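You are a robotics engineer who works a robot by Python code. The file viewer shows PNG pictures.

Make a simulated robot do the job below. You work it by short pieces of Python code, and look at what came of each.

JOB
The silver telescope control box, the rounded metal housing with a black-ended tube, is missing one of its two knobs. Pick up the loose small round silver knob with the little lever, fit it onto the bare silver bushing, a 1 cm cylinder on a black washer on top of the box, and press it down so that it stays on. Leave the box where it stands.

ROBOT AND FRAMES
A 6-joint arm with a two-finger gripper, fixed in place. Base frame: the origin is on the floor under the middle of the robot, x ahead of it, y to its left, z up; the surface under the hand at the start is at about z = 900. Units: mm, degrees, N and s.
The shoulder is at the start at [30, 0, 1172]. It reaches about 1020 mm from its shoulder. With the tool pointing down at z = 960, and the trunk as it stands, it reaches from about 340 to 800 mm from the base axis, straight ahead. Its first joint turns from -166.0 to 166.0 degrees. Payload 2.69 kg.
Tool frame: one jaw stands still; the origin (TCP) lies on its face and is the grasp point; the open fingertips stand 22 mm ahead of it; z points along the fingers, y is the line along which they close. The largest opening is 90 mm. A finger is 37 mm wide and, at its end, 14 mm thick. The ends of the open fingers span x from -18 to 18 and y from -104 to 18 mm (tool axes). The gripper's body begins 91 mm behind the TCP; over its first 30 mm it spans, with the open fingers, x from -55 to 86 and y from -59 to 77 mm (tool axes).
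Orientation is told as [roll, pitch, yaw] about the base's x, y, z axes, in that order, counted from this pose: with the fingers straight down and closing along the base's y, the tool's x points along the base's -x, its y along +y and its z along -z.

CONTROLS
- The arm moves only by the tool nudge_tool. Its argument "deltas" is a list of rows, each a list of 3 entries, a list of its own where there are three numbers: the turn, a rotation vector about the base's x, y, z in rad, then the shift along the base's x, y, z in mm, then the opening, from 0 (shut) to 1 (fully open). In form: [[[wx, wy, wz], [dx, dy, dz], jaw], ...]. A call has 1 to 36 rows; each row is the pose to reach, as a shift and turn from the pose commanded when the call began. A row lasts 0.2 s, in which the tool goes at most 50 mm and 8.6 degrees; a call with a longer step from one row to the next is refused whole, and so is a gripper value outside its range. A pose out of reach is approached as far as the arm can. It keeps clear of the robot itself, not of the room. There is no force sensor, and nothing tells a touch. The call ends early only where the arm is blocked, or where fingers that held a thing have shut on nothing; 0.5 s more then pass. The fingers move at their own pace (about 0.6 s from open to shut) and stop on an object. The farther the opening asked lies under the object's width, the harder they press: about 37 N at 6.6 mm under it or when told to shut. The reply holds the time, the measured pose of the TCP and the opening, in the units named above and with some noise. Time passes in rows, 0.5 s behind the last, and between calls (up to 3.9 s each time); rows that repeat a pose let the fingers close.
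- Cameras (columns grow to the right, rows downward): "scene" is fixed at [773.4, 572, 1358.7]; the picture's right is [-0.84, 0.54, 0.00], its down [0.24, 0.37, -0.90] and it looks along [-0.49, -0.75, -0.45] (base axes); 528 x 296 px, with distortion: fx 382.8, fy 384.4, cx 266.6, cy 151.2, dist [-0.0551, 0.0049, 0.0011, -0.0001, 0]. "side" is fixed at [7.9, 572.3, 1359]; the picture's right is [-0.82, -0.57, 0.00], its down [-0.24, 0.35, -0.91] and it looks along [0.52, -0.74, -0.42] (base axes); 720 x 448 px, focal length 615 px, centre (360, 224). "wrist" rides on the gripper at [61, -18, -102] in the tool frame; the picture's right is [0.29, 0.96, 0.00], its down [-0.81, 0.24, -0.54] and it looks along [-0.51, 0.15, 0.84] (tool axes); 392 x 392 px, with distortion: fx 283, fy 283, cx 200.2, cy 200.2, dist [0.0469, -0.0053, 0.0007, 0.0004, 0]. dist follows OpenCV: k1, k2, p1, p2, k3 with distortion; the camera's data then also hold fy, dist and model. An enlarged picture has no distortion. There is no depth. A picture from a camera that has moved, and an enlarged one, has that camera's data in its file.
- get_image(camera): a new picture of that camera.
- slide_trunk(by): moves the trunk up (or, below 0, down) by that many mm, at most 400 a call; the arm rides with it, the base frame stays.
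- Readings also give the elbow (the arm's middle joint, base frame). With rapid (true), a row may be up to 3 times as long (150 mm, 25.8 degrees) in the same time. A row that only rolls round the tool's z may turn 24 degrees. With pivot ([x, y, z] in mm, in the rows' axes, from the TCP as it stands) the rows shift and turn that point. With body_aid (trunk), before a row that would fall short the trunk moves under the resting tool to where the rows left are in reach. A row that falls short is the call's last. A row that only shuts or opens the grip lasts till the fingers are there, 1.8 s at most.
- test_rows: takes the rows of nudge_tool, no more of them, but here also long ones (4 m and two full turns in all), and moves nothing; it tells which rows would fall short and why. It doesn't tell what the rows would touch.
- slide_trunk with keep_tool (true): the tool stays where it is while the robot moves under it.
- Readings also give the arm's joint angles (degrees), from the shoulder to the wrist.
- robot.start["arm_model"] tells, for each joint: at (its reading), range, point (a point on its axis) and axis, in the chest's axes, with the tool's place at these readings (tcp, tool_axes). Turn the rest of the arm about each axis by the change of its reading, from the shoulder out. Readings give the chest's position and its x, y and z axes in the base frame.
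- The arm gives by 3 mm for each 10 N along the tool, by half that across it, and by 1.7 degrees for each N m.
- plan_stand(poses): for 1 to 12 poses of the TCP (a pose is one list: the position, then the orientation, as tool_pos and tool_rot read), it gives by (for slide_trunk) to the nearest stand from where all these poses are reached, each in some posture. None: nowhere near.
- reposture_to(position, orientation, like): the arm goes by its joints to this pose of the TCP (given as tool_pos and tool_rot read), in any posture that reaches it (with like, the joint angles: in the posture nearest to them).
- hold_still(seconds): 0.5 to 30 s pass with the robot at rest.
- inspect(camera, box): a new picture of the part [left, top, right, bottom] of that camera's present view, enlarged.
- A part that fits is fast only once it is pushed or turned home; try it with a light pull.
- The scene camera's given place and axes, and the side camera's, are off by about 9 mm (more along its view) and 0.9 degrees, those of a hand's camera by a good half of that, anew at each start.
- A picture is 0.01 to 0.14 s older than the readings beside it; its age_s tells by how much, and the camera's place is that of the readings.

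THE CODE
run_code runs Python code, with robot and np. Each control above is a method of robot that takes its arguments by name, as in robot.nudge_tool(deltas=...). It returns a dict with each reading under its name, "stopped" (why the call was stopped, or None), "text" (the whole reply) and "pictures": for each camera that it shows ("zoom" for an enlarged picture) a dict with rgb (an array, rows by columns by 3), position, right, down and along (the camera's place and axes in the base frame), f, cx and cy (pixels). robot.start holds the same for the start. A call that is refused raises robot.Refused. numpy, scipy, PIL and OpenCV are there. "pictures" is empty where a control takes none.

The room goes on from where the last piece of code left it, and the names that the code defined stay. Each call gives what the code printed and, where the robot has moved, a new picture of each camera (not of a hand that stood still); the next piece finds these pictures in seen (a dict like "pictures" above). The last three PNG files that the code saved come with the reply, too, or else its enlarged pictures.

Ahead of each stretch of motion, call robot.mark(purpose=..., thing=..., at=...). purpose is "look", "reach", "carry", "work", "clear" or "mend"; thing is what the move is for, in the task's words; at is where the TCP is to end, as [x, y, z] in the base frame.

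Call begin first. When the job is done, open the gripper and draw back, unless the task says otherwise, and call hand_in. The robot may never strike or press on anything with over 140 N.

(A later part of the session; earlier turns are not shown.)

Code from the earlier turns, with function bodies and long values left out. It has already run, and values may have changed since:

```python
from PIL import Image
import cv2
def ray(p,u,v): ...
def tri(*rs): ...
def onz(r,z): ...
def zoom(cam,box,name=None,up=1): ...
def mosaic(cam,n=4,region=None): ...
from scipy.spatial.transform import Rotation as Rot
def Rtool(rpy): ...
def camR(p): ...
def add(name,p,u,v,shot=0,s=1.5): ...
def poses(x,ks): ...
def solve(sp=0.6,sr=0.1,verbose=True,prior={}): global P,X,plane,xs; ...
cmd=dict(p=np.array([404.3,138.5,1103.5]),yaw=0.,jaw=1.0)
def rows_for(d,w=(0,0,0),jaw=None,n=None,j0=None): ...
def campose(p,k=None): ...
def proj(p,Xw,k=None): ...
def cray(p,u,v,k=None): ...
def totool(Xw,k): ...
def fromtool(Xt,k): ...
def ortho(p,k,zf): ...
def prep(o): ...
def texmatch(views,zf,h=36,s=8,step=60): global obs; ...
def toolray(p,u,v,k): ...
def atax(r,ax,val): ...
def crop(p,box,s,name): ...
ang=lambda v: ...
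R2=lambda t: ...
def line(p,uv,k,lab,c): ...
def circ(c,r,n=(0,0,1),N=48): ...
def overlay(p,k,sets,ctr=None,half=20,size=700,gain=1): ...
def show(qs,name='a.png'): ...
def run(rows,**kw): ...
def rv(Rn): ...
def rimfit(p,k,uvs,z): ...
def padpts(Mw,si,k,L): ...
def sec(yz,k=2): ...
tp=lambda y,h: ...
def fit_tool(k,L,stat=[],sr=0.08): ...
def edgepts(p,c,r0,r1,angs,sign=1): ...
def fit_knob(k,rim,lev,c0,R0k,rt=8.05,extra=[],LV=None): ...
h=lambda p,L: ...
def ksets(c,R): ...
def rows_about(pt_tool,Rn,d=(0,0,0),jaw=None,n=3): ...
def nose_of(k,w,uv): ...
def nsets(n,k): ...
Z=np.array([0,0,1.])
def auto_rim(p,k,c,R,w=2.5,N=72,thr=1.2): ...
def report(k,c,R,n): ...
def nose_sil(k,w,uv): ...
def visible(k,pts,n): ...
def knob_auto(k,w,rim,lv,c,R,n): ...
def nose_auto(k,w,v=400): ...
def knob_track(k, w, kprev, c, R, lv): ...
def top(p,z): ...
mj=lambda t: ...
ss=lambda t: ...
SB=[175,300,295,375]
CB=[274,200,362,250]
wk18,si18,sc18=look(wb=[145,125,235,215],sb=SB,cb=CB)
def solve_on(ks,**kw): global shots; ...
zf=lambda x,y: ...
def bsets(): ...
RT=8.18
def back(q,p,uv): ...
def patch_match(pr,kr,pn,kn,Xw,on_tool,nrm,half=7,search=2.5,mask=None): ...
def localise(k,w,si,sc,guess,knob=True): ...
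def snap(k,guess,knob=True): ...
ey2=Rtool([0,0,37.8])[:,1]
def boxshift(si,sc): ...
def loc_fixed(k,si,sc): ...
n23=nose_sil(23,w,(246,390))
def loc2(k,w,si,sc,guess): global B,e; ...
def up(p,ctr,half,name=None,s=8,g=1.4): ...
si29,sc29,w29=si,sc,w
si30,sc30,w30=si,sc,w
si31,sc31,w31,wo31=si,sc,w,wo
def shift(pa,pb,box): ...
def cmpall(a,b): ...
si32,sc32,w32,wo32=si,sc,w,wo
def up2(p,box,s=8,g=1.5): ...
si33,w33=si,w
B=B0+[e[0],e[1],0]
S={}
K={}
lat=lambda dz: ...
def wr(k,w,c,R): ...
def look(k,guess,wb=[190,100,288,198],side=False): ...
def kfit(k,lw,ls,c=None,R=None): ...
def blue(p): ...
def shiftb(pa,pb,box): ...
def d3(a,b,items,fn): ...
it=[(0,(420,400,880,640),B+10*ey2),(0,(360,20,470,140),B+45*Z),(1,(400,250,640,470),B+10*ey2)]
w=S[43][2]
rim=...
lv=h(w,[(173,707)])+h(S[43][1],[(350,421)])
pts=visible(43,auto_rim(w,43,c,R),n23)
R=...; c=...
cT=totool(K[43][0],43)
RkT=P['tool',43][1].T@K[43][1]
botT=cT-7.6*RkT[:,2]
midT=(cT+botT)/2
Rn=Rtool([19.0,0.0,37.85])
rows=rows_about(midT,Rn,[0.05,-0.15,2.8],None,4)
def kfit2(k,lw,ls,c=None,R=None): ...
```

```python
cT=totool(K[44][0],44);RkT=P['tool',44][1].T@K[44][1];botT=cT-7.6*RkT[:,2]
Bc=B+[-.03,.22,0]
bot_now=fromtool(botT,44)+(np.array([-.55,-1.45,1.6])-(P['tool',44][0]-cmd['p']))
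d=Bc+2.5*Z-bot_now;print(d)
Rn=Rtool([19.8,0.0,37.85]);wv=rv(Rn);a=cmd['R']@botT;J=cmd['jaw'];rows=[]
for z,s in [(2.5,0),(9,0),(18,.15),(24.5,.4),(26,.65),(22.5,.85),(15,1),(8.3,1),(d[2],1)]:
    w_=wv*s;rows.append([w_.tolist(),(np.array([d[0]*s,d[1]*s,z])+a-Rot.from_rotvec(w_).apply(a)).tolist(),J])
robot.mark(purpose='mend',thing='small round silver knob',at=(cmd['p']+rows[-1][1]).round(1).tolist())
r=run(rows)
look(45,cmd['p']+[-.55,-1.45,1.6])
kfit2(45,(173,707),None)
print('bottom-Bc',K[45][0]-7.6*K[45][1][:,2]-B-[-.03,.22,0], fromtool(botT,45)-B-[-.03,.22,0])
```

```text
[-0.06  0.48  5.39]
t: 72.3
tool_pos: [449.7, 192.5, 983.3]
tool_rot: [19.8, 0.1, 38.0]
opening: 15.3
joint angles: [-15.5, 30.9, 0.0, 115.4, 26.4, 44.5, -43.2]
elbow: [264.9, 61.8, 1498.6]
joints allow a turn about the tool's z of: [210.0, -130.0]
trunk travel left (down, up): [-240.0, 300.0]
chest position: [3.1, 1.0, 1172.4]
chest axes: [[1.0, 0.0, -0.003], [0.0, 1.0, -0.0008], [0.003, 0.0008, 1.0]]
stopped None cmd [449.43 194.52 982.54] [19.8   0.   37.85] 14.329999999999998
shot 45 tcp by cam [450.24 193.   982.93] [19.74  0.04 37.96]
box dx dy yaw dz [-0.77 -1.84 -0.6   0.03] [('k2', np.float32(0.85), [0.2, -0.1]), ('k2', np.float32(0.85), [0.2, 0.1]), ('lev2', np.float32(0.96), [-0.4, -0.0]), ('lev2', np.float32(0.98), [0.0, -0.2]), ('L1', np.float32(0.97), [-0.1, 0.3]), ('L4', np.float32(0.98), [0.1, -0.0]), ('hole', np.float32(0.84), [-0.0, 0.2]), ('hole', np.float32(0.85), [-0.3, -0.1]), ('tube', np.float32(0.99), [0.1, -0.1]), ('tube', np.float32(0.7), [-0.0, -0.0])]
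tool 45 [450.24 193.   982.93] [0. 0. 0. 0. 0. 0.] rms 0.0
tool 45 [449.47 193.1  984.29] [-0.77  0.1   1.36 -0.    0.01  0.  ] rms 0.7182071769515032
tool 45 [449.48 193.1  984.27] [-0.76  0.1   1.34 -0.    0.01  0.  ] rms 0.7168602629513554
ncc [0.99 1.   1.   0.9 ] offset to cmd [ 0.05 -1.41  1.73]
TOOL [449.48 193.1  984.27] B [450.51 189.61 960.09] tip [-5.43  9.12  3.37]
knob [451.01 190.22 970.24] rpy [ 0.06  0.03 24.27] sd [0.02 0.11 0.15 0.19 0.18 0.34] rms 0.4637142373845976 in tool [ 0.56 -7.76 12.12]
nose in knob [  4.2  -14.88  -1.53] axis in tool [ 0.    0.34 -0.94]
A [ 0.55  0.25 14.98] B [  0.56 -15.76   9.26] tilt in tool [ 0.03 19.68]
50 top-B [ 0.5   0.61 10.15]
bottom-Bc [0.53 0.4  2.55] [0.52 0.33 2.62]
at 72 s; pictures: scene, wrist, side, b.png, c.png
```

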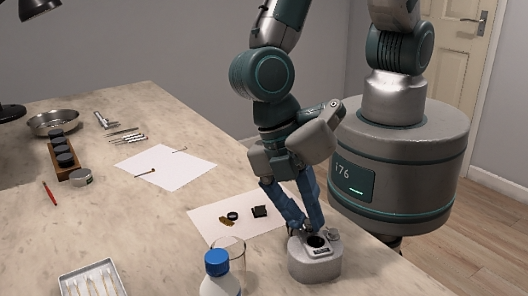

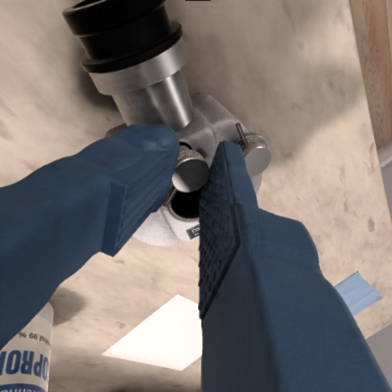

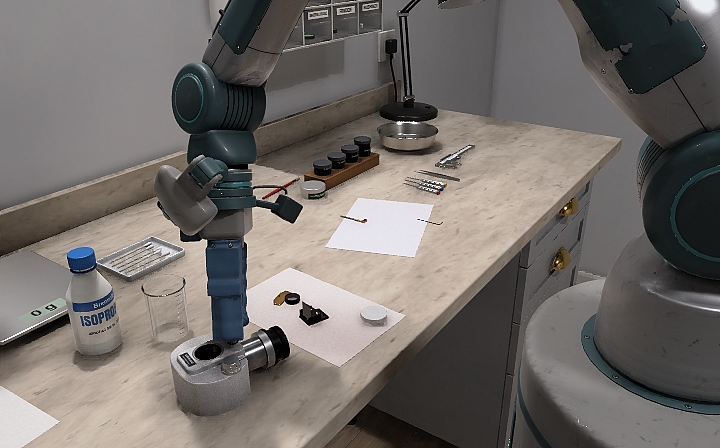

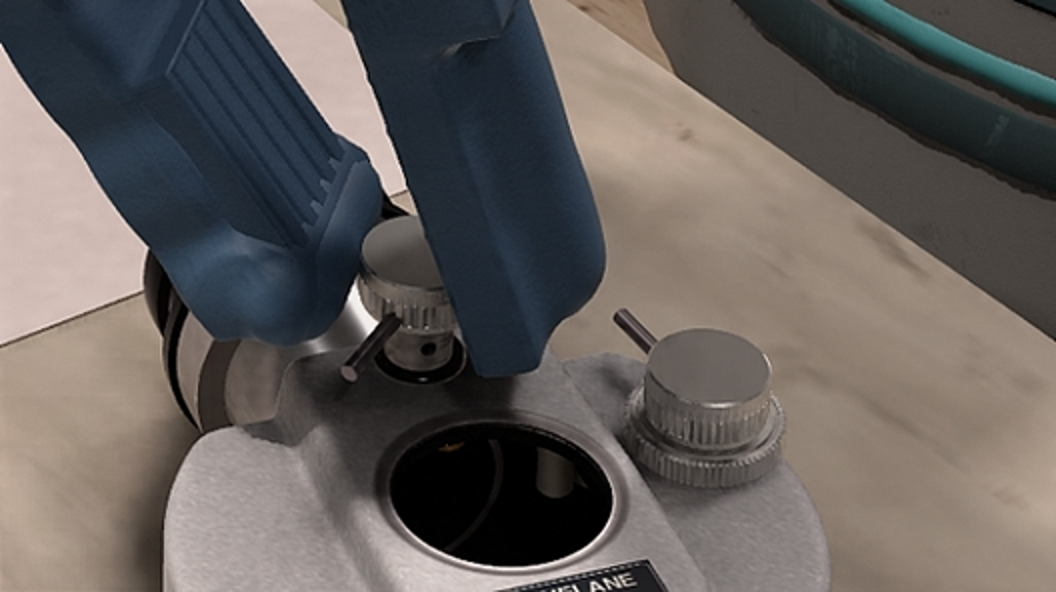

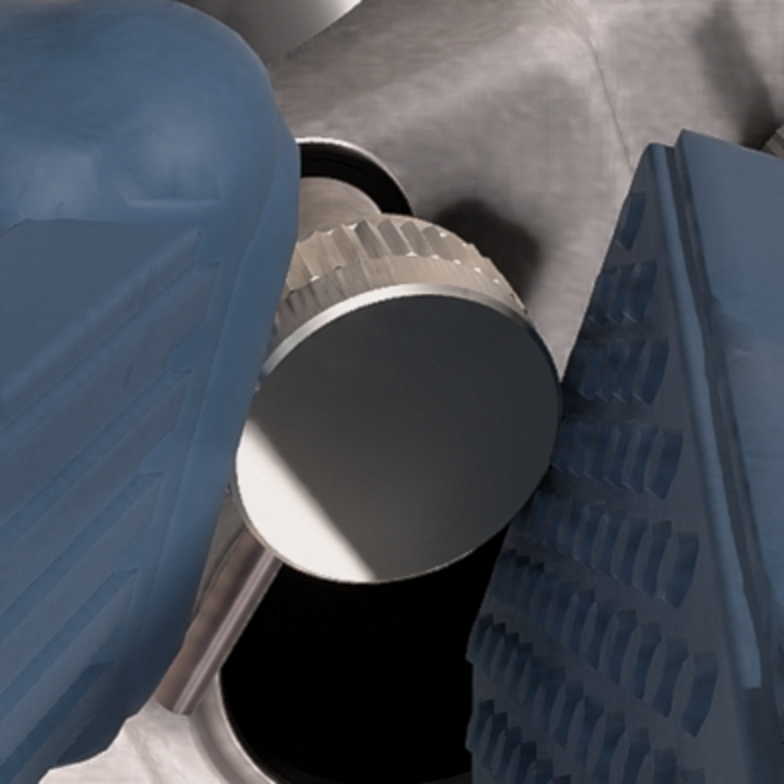

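```python
J=cmd['jaw'];dl=np.array([-0.3,-0.33,0])
rows=[[[0,0,0],(dl*s-Z*z).tolist(),J] for s,z in [(0.8,1.0),(1,3.2),(1,6.0),(1,7.5)]]
robot.mark(purpose='carry',thing='small round silver knob',at=(cmd['p']+rows[-1][1]).round(1).tolist())
r=run(rows)
look(46,cmd['p']+[-.3,-1.45,1.7])
kfit2(46,(173,707),None)
```

```text
t: 73.4
tool_pos: [448.5, 191.7, 975.6]
tool_rot: [19.8, 0.1, 38.0]
opening: 15.3
joint angles: [-15.5, 31.7, 0.0, 115.6, 26.8, 43.6, -43.8]
elbow: [265.1, 64.8, 1495.7]
joints allow a turn about the tool's z of: [210.0, -130.0]
trunk travel left (down, up): [-240.0, 300.0]
chest position: [3.0, 0.9, 1172.4]
chest axes: [[1.0, 0.0, -0.0029], [0.0, 1.0, -0.0007], [0.0029, 0.0007, 1.0]]
stopped None cmd [449.13 194.19 975.04] [19.8   0.   37.85] 14.329999999999998
shot 46 tcp by cam [448.69 192.46 976.57] [19.74  0.1  38.01]
box dx dy yaw dz [-0.79 -1.84 -0.62  0.03] [('k2', np.float32(0.78), [0.1, -0.1]), ('k2', np.float32(0.85), [0.2, 0.1]), ('lev2', np.float32(0.96), [-0.4, 0.0]), ('lev2', np.float32(0.77), [-0.7, -0.9]), ('L1', np.float32(0.97), [-0.2, 0.2]), ('L4', np.float32(0.98), [0.2, -0.1]), ('hole', np.float32(0.8), [-0.0, 0.2]), ('hole', np.float32(0.79), [0.2, 0.1]), ('tube', np.float32(0.99), [0.2, -0.1]), ('tube', np.float32(0.4), [-0.2, -3.4])]
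tool 46 [448.69 192.46 976.57] [0. 0. 0. 0. 0. 0.] rms 0.0
tool 46 [448.76 192.89 976.44] [ 0.06  0.43 -0.13 -0.    0.    0.  ] rms 0.3690653369050157
tool 46 [448.75 192.88 976.43] [ 0.06  0.42 -0.14 -0.    0.    0.  ] rms 0.3900932065410389
ncc [0.99 0.99 0.99 0.91] offset to cmd [-0.38 -1.3   1.39]
TOOL [448.75 192.88 976.43] B [450.49 189.61 960.09] tip [-6.17  8.88 -4.47]
knob [450.26 189.95 962.46] rpy [-0.06 -0.03 24.35] sd [0.02 0.09 0.13 0.16 0.17 0.33] rms 0.45643160768405044 in tool [ 0.59 -7.77 12.06]
nose in knob [  4.21 -14.84  -1.62] axis in tool [ 0.    0.34 -0.94]
A [ 0.58  0.23 14.94] B [  0.6  -15.77   9.18] tilt in tool [ 0.11 19.8 ]
61 top-B [-0.23  0.34  2.36]
at 73 s; pictures: scene, wrist, side, b.png, c.png
```

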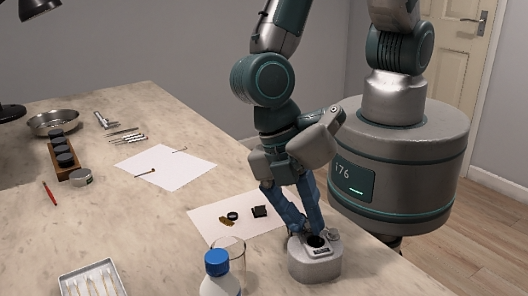

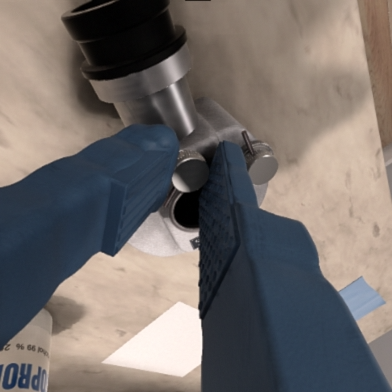

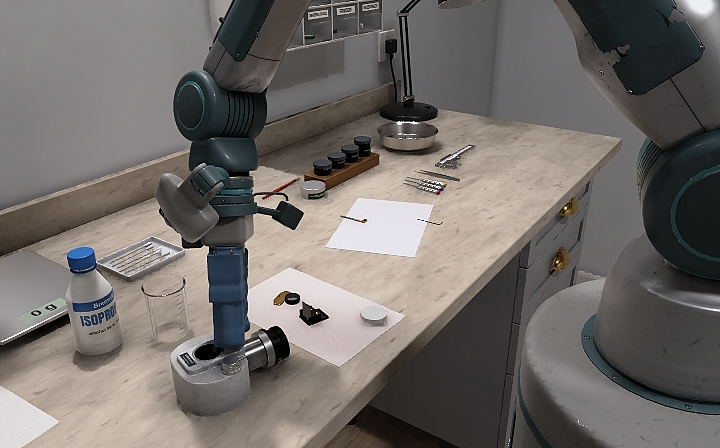

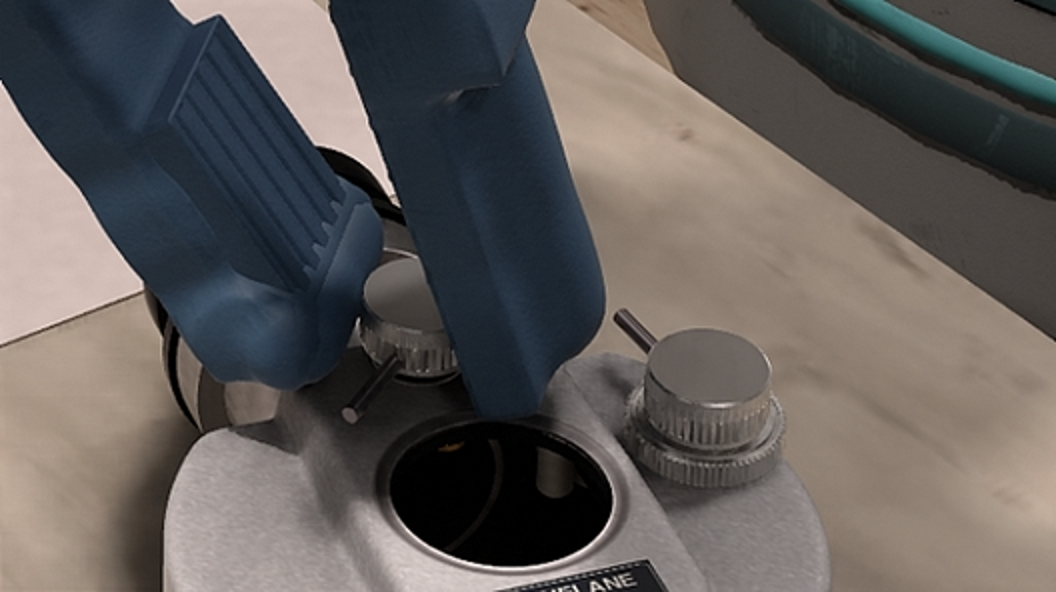

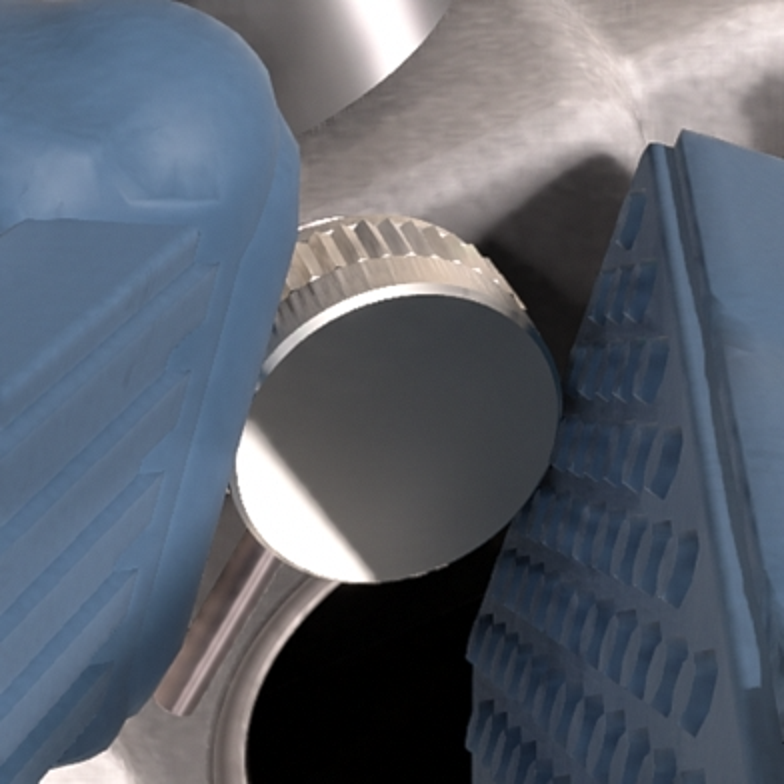

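```python
Rn=Rtool([16.4,0.0,37.85]);Bc=B+[-.03,.22,0]
t,Q=P['tool',46];t=cmd['p']+[-.6,-1.55,1.6]
tipT=np.array([0,-.3,22.])
d=np.array([Bc[0],Bc[1],964.3])-0.8*ey2-(t+Q@tipT)
wv=rv(Rn);a=cmd['R']@tipT;J=18.5/90
rows=[[[0,0,0],[0,0,0],J]]
for sz,sl,sw in [(0.22,0,0.05),(0.65,0,0.25),(1.0,0.12,0.55),(1.08,0.5,0.8),(1.04,0.87,0.95),(1,1,1)]:
    w_=wv*sw;dd=np.array([d[0]*sl,d[1]*sl,d[2]*sz])+a-Rot.from_rotvec(w_).apply(a)
    rows.append([w_.tolist(),dd.tolist(),J])
robot.mark(purpose='reach',thing='top of the small round silver knob',at=(cmd['p']+rows[-1][1]).round(1).tolist())
r=run(rows)
look(47,cmd['p']+[-.6,-1.55,1.6],[200,100,298,198],True)
```

```text
t: 75.1
tool_pos: [454.5, 184.9, 985.7]
tool_rot: [16.3, 0.1, 37.8]
opening: 18.1
joint angles: [-15.8, 30.1, 0.0, 115.6, 22.4, 42.8, -39.7]
elbow: [256.9, 63.4, 1501.9]
joints allow a turn about the tool's z of: [210.0, -130.0]
trunk travel left (down, up): [-240.0, 300.0]
chest position: [3.0, 1.0, 1172.4]
chest axes: [[1.0, 0.0, -0.0029], [0.0, 1.0, -0.0008], [0.0029, 0.0008, 1.0]]
stopped None cmd [455.22 186.12 983.9 ] [16.4   0.   37.85] 18.5
shot 47 tcp by cam [455.09 184.19 986.98] [16.26  0.23 37.82]
box dx dy yaw dz [ 1.25 -2.18 -0.24 -0.  ] [('k2', np.float32(0.89), [-0.0, 0.2]), ('k2', np.float32(0.86), [-0.1, -0.1]), ('lev2', np.float32(0.97), [-0.1, -0.1]), ('lev2', np.float32(0.99), [0.0, -0.1]), ('L1', np.float32(0.98), [-0.1, 0.1]), ('L4', np.float32(0.98), [0.0, 0.1]), ('hole', np.float32(0.83), [0.2, 0.1]), ('hole', np.float32(0.85), [-0.1, -0.0]), ('tube', np.float32(0.99), [-0.0, -0.1]), ('tube', np.float32(0.43), [0.0, -1.2])]
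tool 47 [455.09 184.19 986.98] [0. 0. 0. 0. 0. 0.] rms 0.0
tool 47 [454.76 184.85 986.01] [-0.33  0.66 -0.97 -0.    0.   -0.  ] rms 0.5380146116631717
tool 47 [454.75 184.85 986.  ] [-0.34  0.66 -0.98 -0.    0.   -0.  ] rms 0.519645684593448
ncc [0.99 1.   1.   0.96] offset to cmd [-0.47 -1.28  2.11]
TOOL [454.75 184.85 986.  ] B [452.53 189.27 960.09] tip [-1.44  0.17  4.71]
at 75 s; pictures: scene, wrist, side, a.png, b.png, c.png
```

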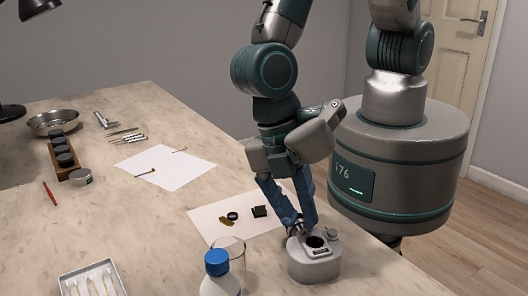

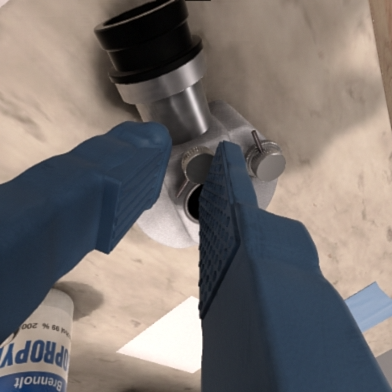

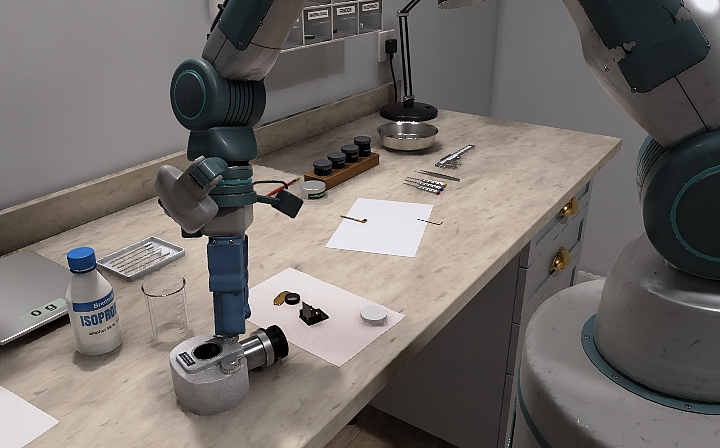

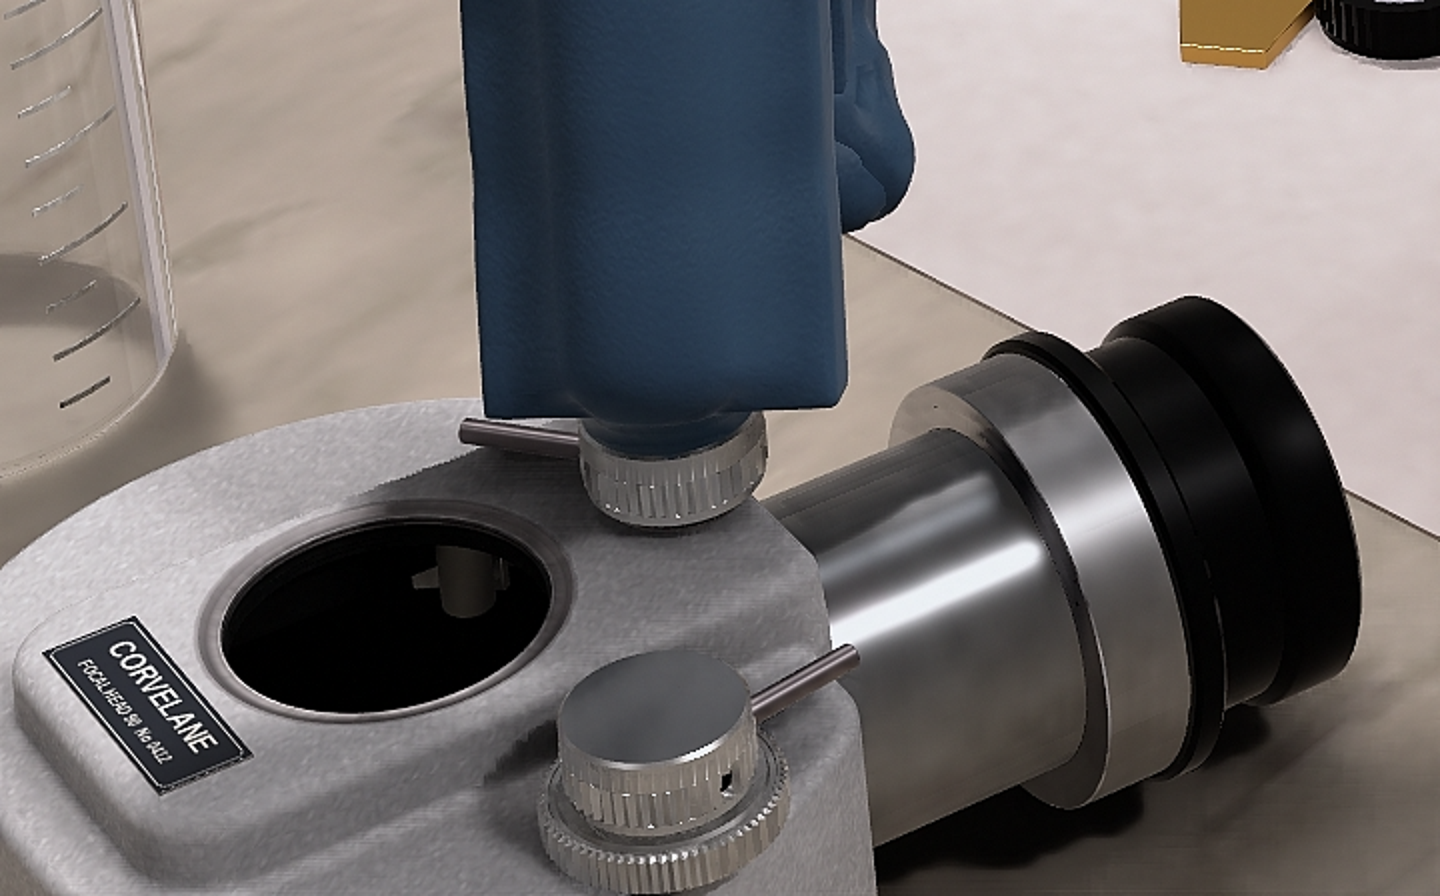

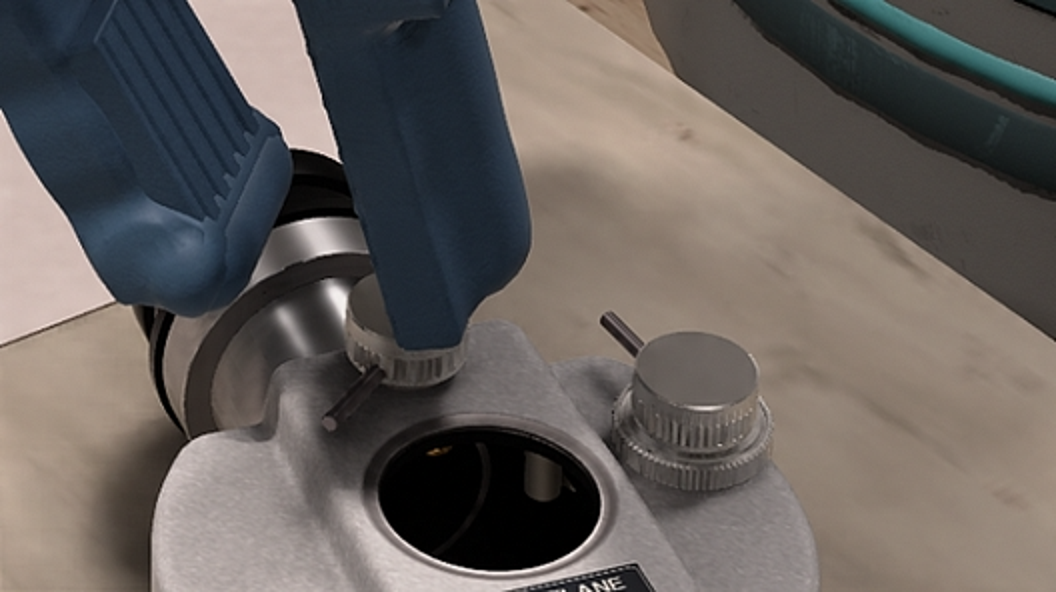

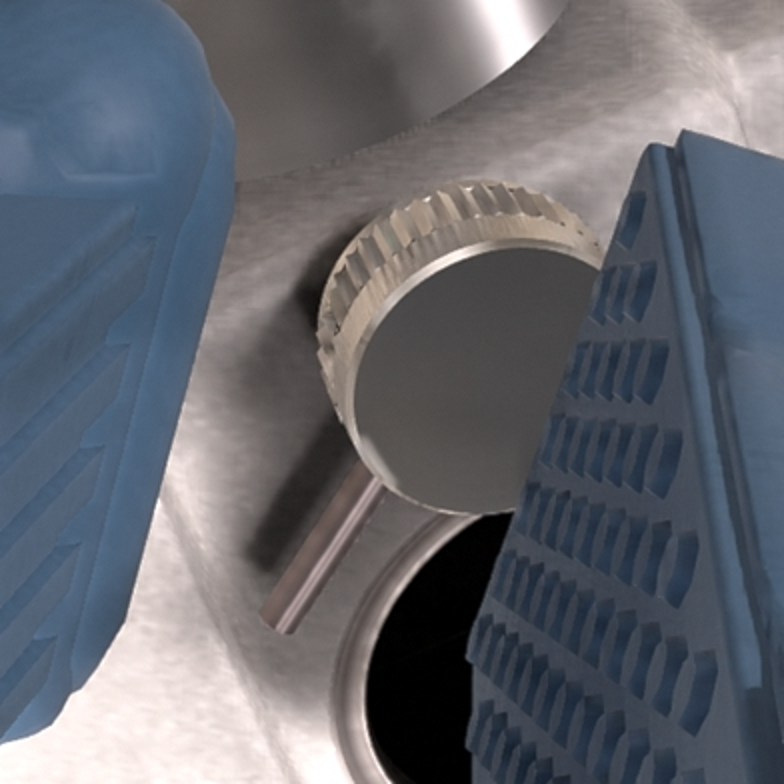

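```python
import io,contextlib
def rest(k,si,sc,w,lvp,c,R,Bk):
    lv=h(w,[lvp[0]])+h(si,[lvp[1]])+h(sc,[lvp[2]])
    with contextlib.redirect_stdout(io.StringIO()):
        for thr in (.3,.15,.08,.08):
            good=[]
            for p,uv in wr(k,w,c,R):
                o,d=cray(p,*uv,k);x=o+d*((c-o)@R[:,2])/(d@R[:,2])
                if abs(np.linalg.norm(x-c)-RT)<thr: good.append((p,uv))
            c,R=fit_knob(k,good,lv,c,R,rt=RT)
    print(k,len(good),'top-B',c-Bk,'rpy',Rot.from_matrix(R).as_euler('xyz',degrees=True));return c,R
Rz=lambda a:Rot.from_euler('z',a,degrees=True).as_matrix();o_=np.array([-.03,.22,1.1])
B29=np.array([451.76,190.35,960.09]);B38=np.array([450.62,189.72,960.09])
rest(29,si29,sc29,w29,[(305,627),(458,444),(344,428)],B29+o_,Rz(23.5),B29)
rest(38,*S[38][:3],[(291,619),(476,439),(341,420)],B38+o_,Rz(21),B38)
rest(40,*S[40][:3],[(294,615),(475,440),(342,420)],B38+o_,Rz(21),B38)
K[47]=rest(47,*S[47][:3],[(276,627),(463,430),(330,424)],B+o_,Rz(22),B)
# silhouette-only comparison in the fixed cameras: knob shift against box shift
dB=B-B38
for n,i,bx in [('knob L side',0,(578,466,616,520)),('knob R side',0,(756,436,792,500)),('knob bottom',0,(610,522,750,548)),('corner',0,(780,500,850,600)),('knob scene',1,(350,310,388,362)),('knob bottom scene',1,(404,376,470,394)),('corner scene',1,(490,308,560,350)),('corner2 scene',1,(275,345,350,385))]:
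    pa,pb=S[38][i],S[47][i];ex=proj(pb,B,47)-proj(pa,B38,47)
    l,t_,r_,b=[x//2 for x in bx];f=lambda p:cv2.GaussianBlur(np.log(p['rgb'].astype(np.float32).mean(2)+10),(0,0),1.0)
    M=np.array([[1,0,l+ex[0]],[0,1,t_+ex[1]]],np.float32);cc,M=cv2.findTransformECC(f(pa)[t_:b,l:r_],f(pb),M,cv2.MOTION_TRANSLATION,(3,200,1e-6),None,1)
    o,Rc=campose(pb,47);print(n,(M[:,2]-[l,t_]-ex)/(pb['f']/((B-o)@Rc[:,2])),round(cc,3))
```

```text
29 36 top-B [-0.08  0.3   1.09] rpy [-0.91  0.56 24.04]
38 37 top-B [-0.05  0.21  1.04] rpy [-0.59  0.63 21.36]
40 37 top-B [-0.05  0.22  1.07] rpy [-0.75  0.64 21.73]
47 37 top-B [-0.1   0.32  0.97] rpy [-0.52 -0.01 21.96]
knob L side [-0.17 -0.06] 0.969
knob R side [-0.03  0.14] 0.983
knob bottom [0.04 0.09] 0.972
corner [ 0.09 -0.05] 0.998
knob scene [0.08 0.2 ] 0.985
knob bottom scene [0.13 0.05] 0.983
corner scene [ 0.07 -0.19] 0.952
corner2 scene [0.18 0.12] 0.97
at 75 s; pictures: none, as the robot has not moved
```

```python
J=cmd['jaw'];d0=np.array([1.9,-0.45,0])
lat=lambda dz:np.array([-.075,.085,0])*max(0,dz-3.1)
rows=[[[0,0,0],(d0*.7-Z*0.8).tolist(),J]]
for dz in (2.4,5.5,9.5,13,14.8,15.2,14.3,11,6.8,3.2,0.8):
    rows.append([[0,0,0],(d0+lat(dz)-Z*dz).tolist(),J])
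robot.mark(purpose='work',thing='small round silver knob',at=(cmd['p']+rows[-1][1]).round(1).tolist())
r=run(rows)
B47=B.copy()
look(48,cmd['p']+[-.6,-1.55,1.6],[200,100,298,198],True)
a,b=S[47],S[48]
for n,i,bx in [('knob side',0,(574,460,780,538)),('knob L side',0,(568,460,610,512)),('knob R side',0,(740,436,782,492)),('lever side',0,(450,424,490,452)),('knob scene',1,(338,312,380,374)),('lever scene',1,(314,388,368,440)),('k2 side',0,(540,750,800,890)),('tube',0,(1100,280,1380,500))]:
    print(n,shift(a[i],b[i],bx))
```

```text
t: 78.0
tool_pos: [456.4, 184.1, 984.5]
tool_rot: [16.3, 0.1, 37.9]
opening: 18.1
joint angles: [-15.7, 30.2, 0.0, 115.6, 22.6, 42.6, -40.0]
elbow: [259.7, 68.0, 1504.3]
joints allow a turn about the tool's z of: [210.0, -130.0]
trunk travel left (down, up): [-240.0, 300.0]
chest position: [2.9, 1.0, 1172.4]
chest axes: [[1.0, -0.0001, -0.0028], [0.0001, 1.0, -0.0007], [0.0028, 0.0007, 1.0]]
stopped None cmd [457.12 185.67 983.1 ] [16.4   0.   37.85] 18.5
shot 48 tcp by cam [456.31 184.34 984.25] [16.26 -0.02 37.82]
box dx dy yaw dz [ 1.23 -2.18 -0.25  0.01] [('k2', np.float32(0.9), [-0.0, 0.2]), ('k2', np.float32(0.87), [-0.0, -0.1]), ('lev2', np.float32(0.97), [-0.1, -0.1]), ('lev2', np.float32(0.99), [0.1, -0.1]), ('L1', np.float32(0.98), [-0.2, 0.0]), ('L4', np.float32(0.98), [0.0, 0.1]), ('hole', np.float32(0.83), [0.2, 0.1]), ('hole', np.float32(0.84), [-0.1, -0.0]), ('tube', np.float32(0.99), [0.0, -0.1]), ('tube', np.float32(0.31), [-0.1, -3.0])]
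tool 48 [456.31 184.34 984.25] [0. 0. 0. 0. 0. 0.] rms 0.0
tool 48 [455.94 184.31 984.98] [-0.37 -0.03  0.73 -0.    0.01  0.  ] rms 0.4519564903713381
tool 48 [455.93 184.3  984.97] [-0.37 -0.04  0.73 -0.    0.01  0.  ] rms 0.44775866792619323
ncc [0.99 1.   1.   0.92] offset to cmd [-1.19 -1.37  1.88]
TOOL [455.93 184.3  984.97] B [452.51 189.27 960.09] tip [-0.18 -0.32  3.67]
knob side ([0.068, -0.101], 0.982)
knob L side ([0.142, 0.063], 0.972)
knob R side ([0.044, -0.182], 0.98)
lever side ([-0.173, 0.241], 0.975)
knob scene ([-0.016, 0.054], 0.987)
lever scene ([0.083, 0.205], 0.939)
k2 side ([-0.004, -0.005], 0.997)
tube ([-0.002, -0.003], 1.0)
at 78 s; pictures: scene, wrist, side, a.png, b.png, c.png
```

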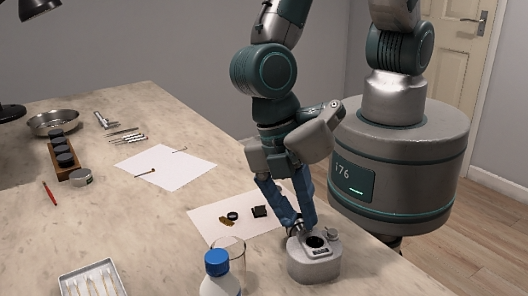

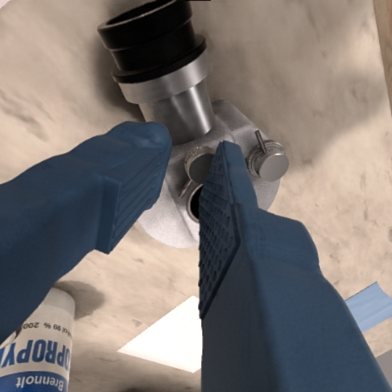

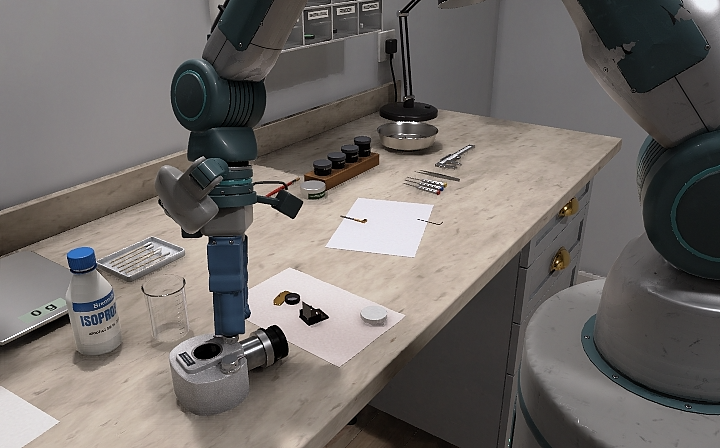

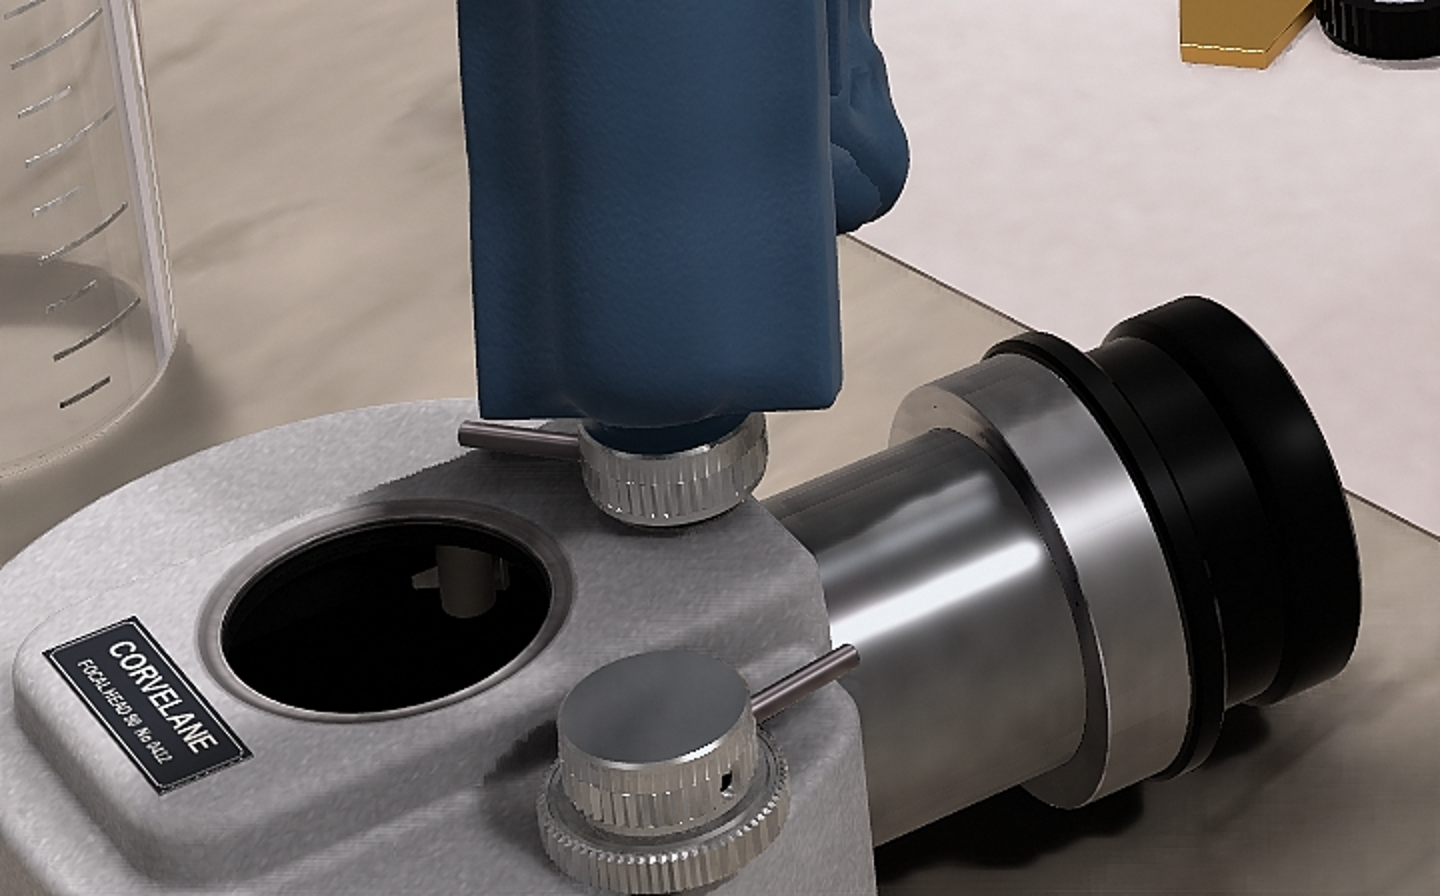

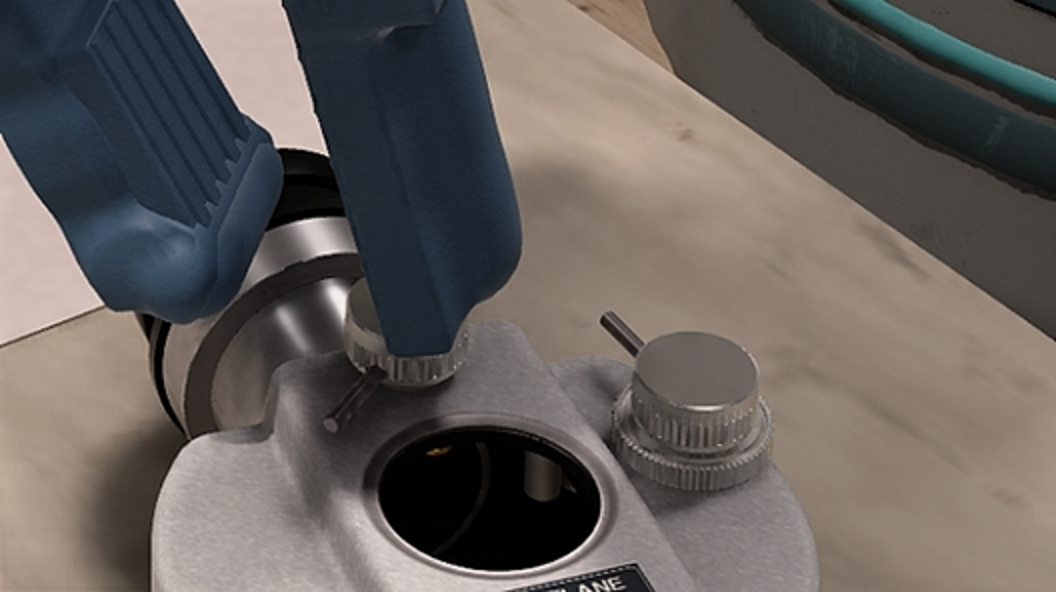

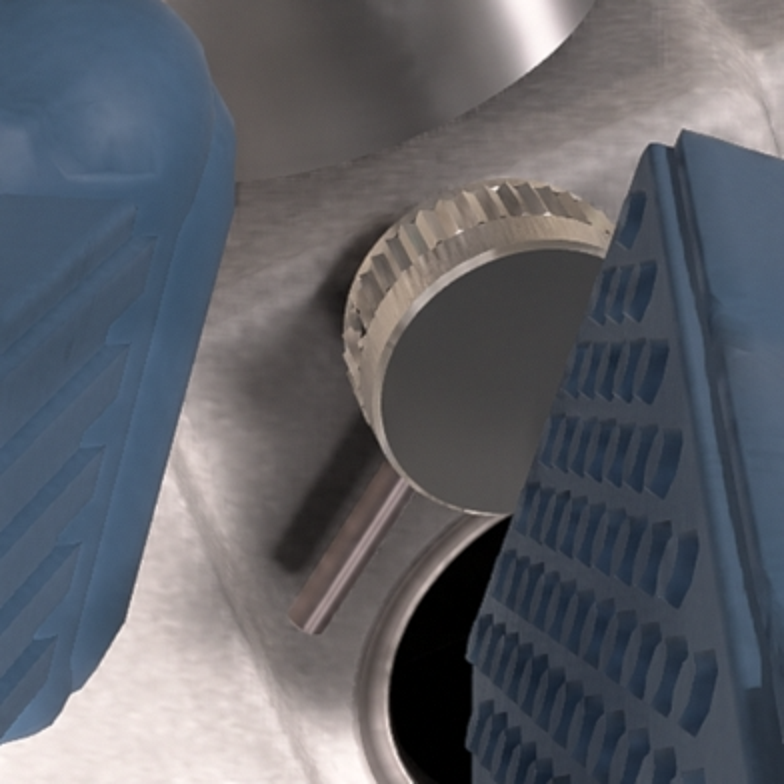

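```python
K[48]=rest(48,*S[48][:3],[(304,627),(462,433),(331,425)],B+o_,Rz(22),B)
for n,i,bx in [('knob L side',0,(578,466,616,520)),('knob R side',0,(756,436,792,500)),('knob bottom',0,(610,522,750,548)),('corner',0,(780,500,850,600)),('knob scene',1,(350,310,388,362)),('knob bottom scene',1,(404,376,470,394)),('corner scene',1,(490,308,560,350)),('corner2 scene',1,(275,345,350,385))]:
    pa,pb=S[40][i],S[48][i];ex=proj(pb,B,48)-proj(pa,B38,48)
    l,t_,r_,b=[x//2 for x in bx];f=lambda p:cv2.GaussianBlur(np.log(p['rgb'].astype(np.float32).mean(2)+10),(0,0),1.0)
    M=np.array([[1,0,l+ex[0]],[0,1,t_+ex[1]]],np.float32);cc,M=cv2.findTransformECC(f(pa)[t_:b,l:r_],f(pb),M,cv2.MOTION_TRANSLATION,(3,200,1e-6),None,1)
    o,Rc=campose(pb,48);print(n,(M[:,2]-[l,t_]-ex)/(pb['f']/((B-o)@Rc[:,2])),round(cc,3))
Image.fromarray(np.hstack([up(S[k][0],c_,70,s=4) for k,c_ in ((40,(660,480)),(47,(648,472)),(48,(648,472)))])).save('a.png')
ims=[cv2.resize(globals()[n]['rgb'],(450,450)) for n in ('wk2','wk3','wk4','wk5','wk9','wk10','wk11','wk12')]
Image.fromarray(np.vstack([np.hstack(ims[:4]),np.hstack(ims[4:])])).save('b.png')
Image.fromarray(np.hstack([up(si33,(690,470),60,s=6),up(si18,(680,470),60,s=6)])).save('c.png')
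```

```text
48 36 top-B [-0.05  0.26  1.01] rpy [-0.59  0.48 22.74]
knob L side [0.12 0.28] 0.963
knob R side [ 0.02 -0.04] 0.983
knob bottom [-0.02 -0.02] 0.979
corner [ 0.05 -0.09] 0.998
knob scene [0.08 0.29] 0.973
knob bottom scene [ 0.01 -0.  ] 0.987
corner scene [ 0.01 -0.09] 0.964
corner2 scene [-0.05 -0.04] 0.979
at 78 s; pictures: b.png, c.png
```

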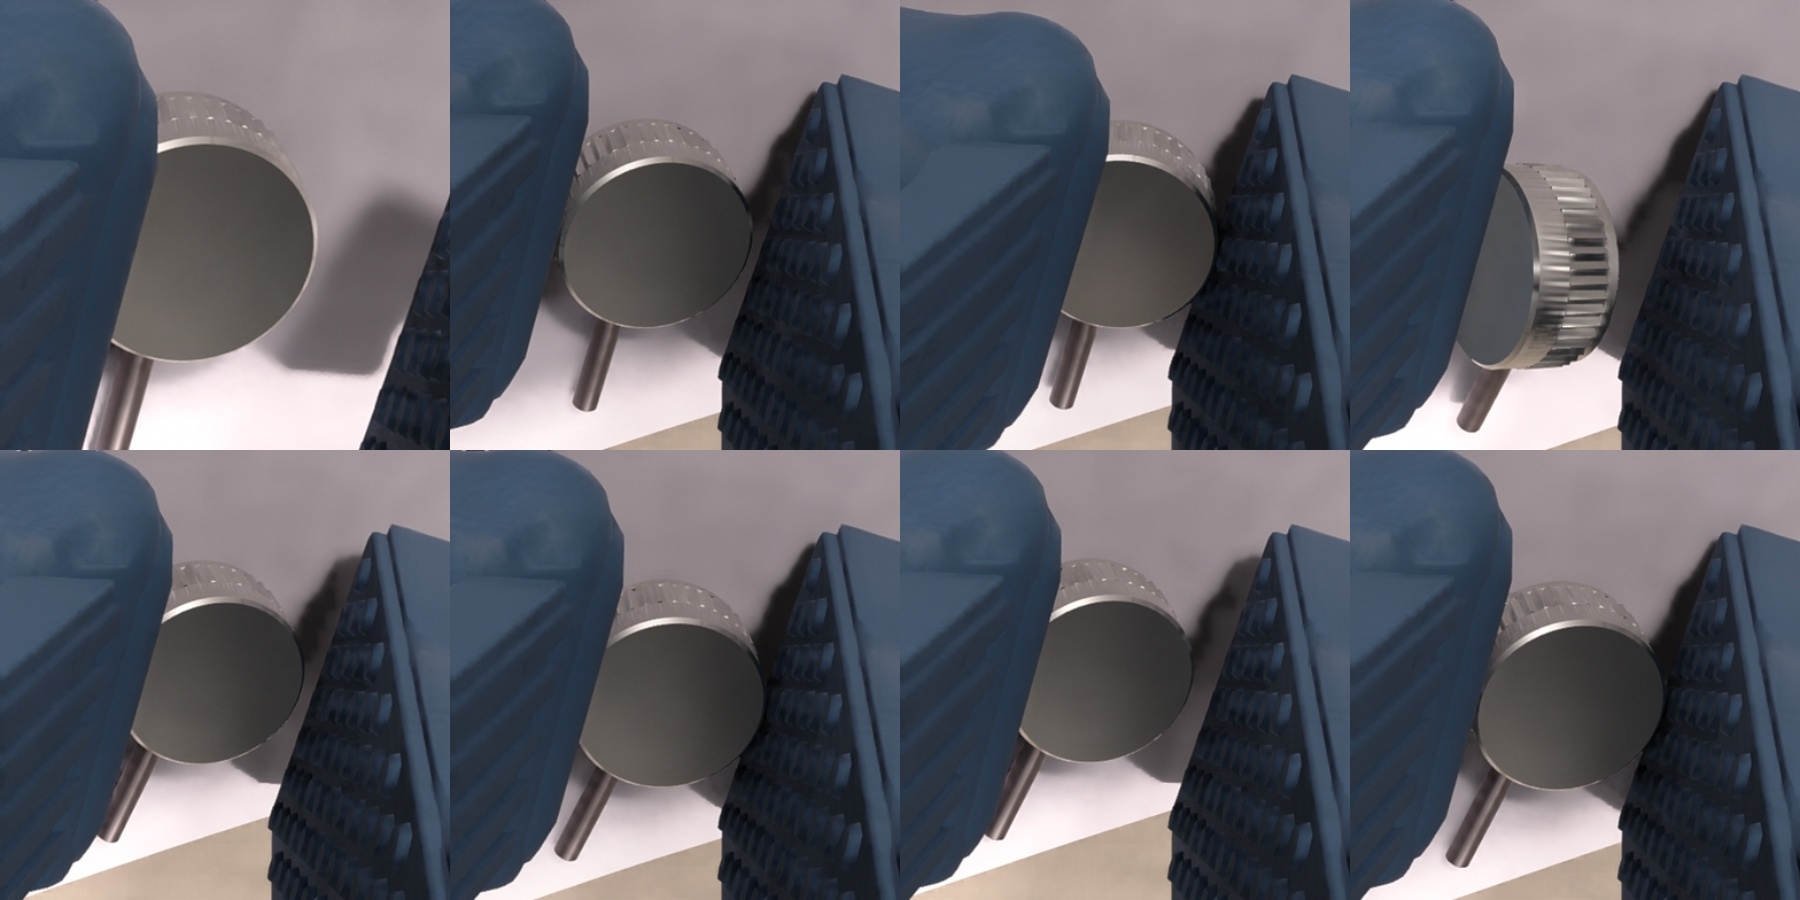

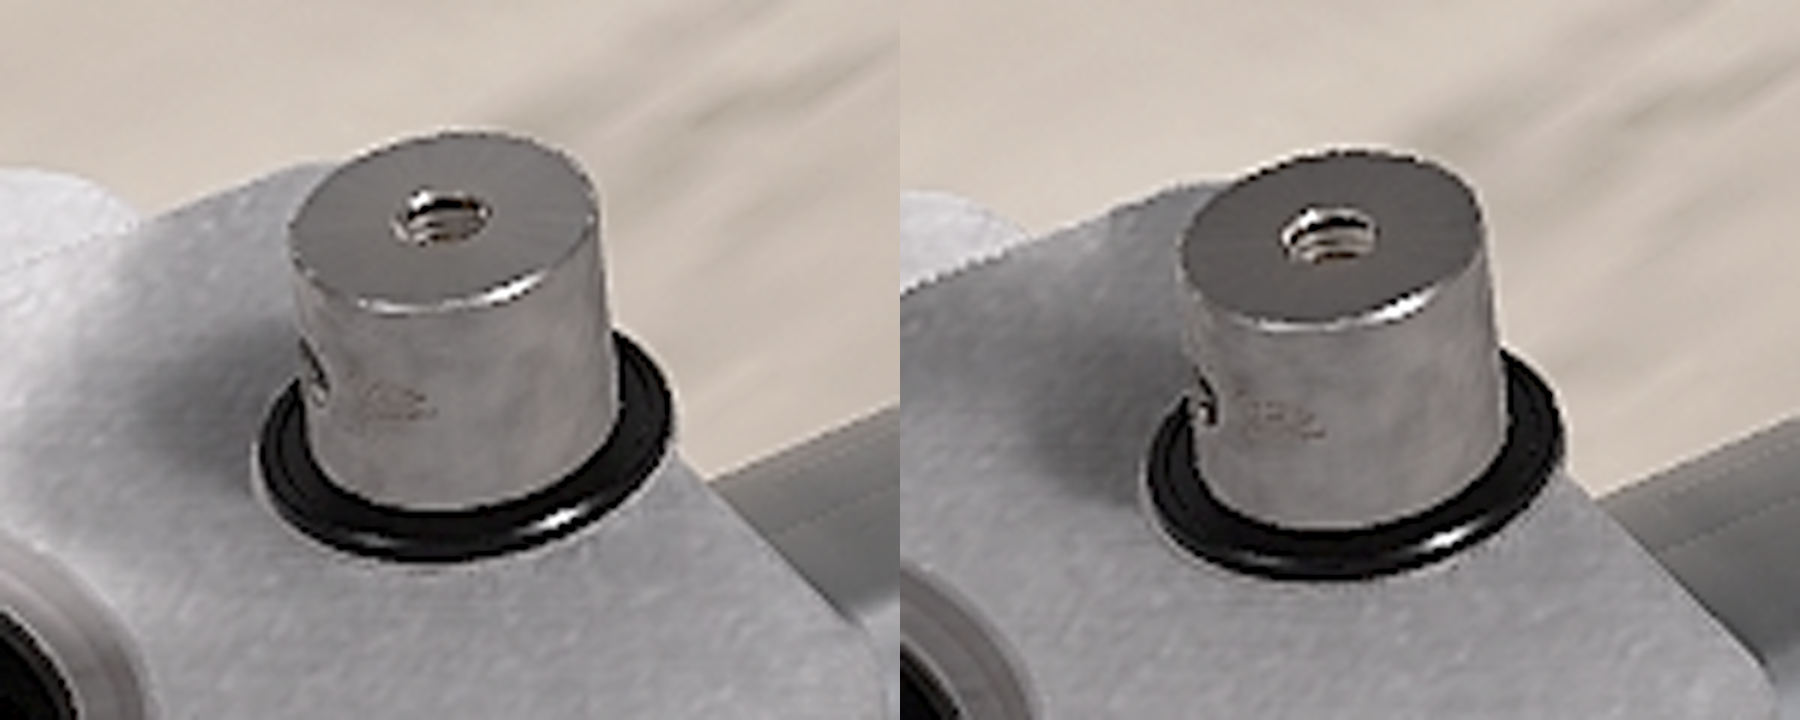

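```python
J=cmd['jaw']
rows=[[[0,0,0],[x,y,z],j] for x,y,z,j in [(0,0,6,J),(0,-1,22,J),(-3,-5,48,.35),(-8,-12,76,.55),(-13,-18,99,.7),(-15,-20,110,.75)]]
print(robot.test_rows(deltas=rows)['text'])
robot.mark(purpose='clear',thing='small round silver knob',at=(cmd['p']+rows[-1][1]).round(1).tolist())
r=run(rows)
si=zoom('side',SB,'a.png',2); sc=zoom('scene',CB,'b.png',2)
boxshift(si,sc)
for n,i,bx in [('knob side',0,(574,465,780,538)),('lever side',0,(450,424,490,452)),('knob scene',1,(338,312,380,374))]: print(n,shift(S[48][i],(si,sc)[i],bx))
p0=robot.start['pictures'];now={c:robot.get_image(camera=c)['pictures'][c]['rgb'] for c in ('side','scene')}
Image.fromarray(np.vstack([np.hstack([p0['side']['rgb'],now['side']]),cv2.resize(np.hstack([p0['scene']['rgb'],now['scene']]),(1440,404))])).save('c.png')
```

```text
every row is in reach
t: 79.7
tool_pos: [440.4, 162.7, 1094.4]
tool_rot: [16.3, -0.2, 37.8]
opening: 67.7
joint angles: [-13.6, 17.2, 0.0, 115.1, 18.3, 55.8, -35.6]
elbow: [183.8, 40.0, 1548.2]
joints allow a turn about the tool's z of: [200.0, -130.0]
trunk travel left (down, up): [-240.0, 300.0]
chest position: [2.4, 0.7, 1172.4]
chest axes: [[1.0, 0.0, -0.0024], [0.0, 1.0, -0.0005], [0.0024, 0.0005, 1.0]]
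stopped None cmd [ 442.12  165.67 1093.1 ] [16.4   0.   37.85] 67.5
shot 49 tcp by cam [ 440.39  164.03 1095.07] [16.46 -0.09 37.74]
box dx dy yaw dz [ 1.22 -2.18 -0.26  0.02] [('k2', np.float32(0.8), [-0.0, -0.1]), ('k2', np.float32(0.8), [-0.0, -0.1]), ('lev2', np.float32(0.95), [-0.1, 0.1]), ('lev2', np.float32(0.98), [0.1, -0.1]), ('L1', np.float32(0.97), [-0.2, -0.0]), ('L4', np.float32(0.98), [0.0, -0.0]), ('hole', np.float32(0.83), [0.2, 0.3]), ('hole', np.float32(0.82), [-0.1, -0.1]), ('tube', np.float32(0.98), [0.1, -0.1]), ('tube', np.float32(0.96), [-0.1, 0.7])]
knob side ([0.122, -0.018], 0.79)
lever side ([-0.045, -0.121], 0.936)
knob scene ([0.191, -0.49], 0.568)
at 80 s; pictures: scene, wrist, side, a.png, b.png, c.png
```

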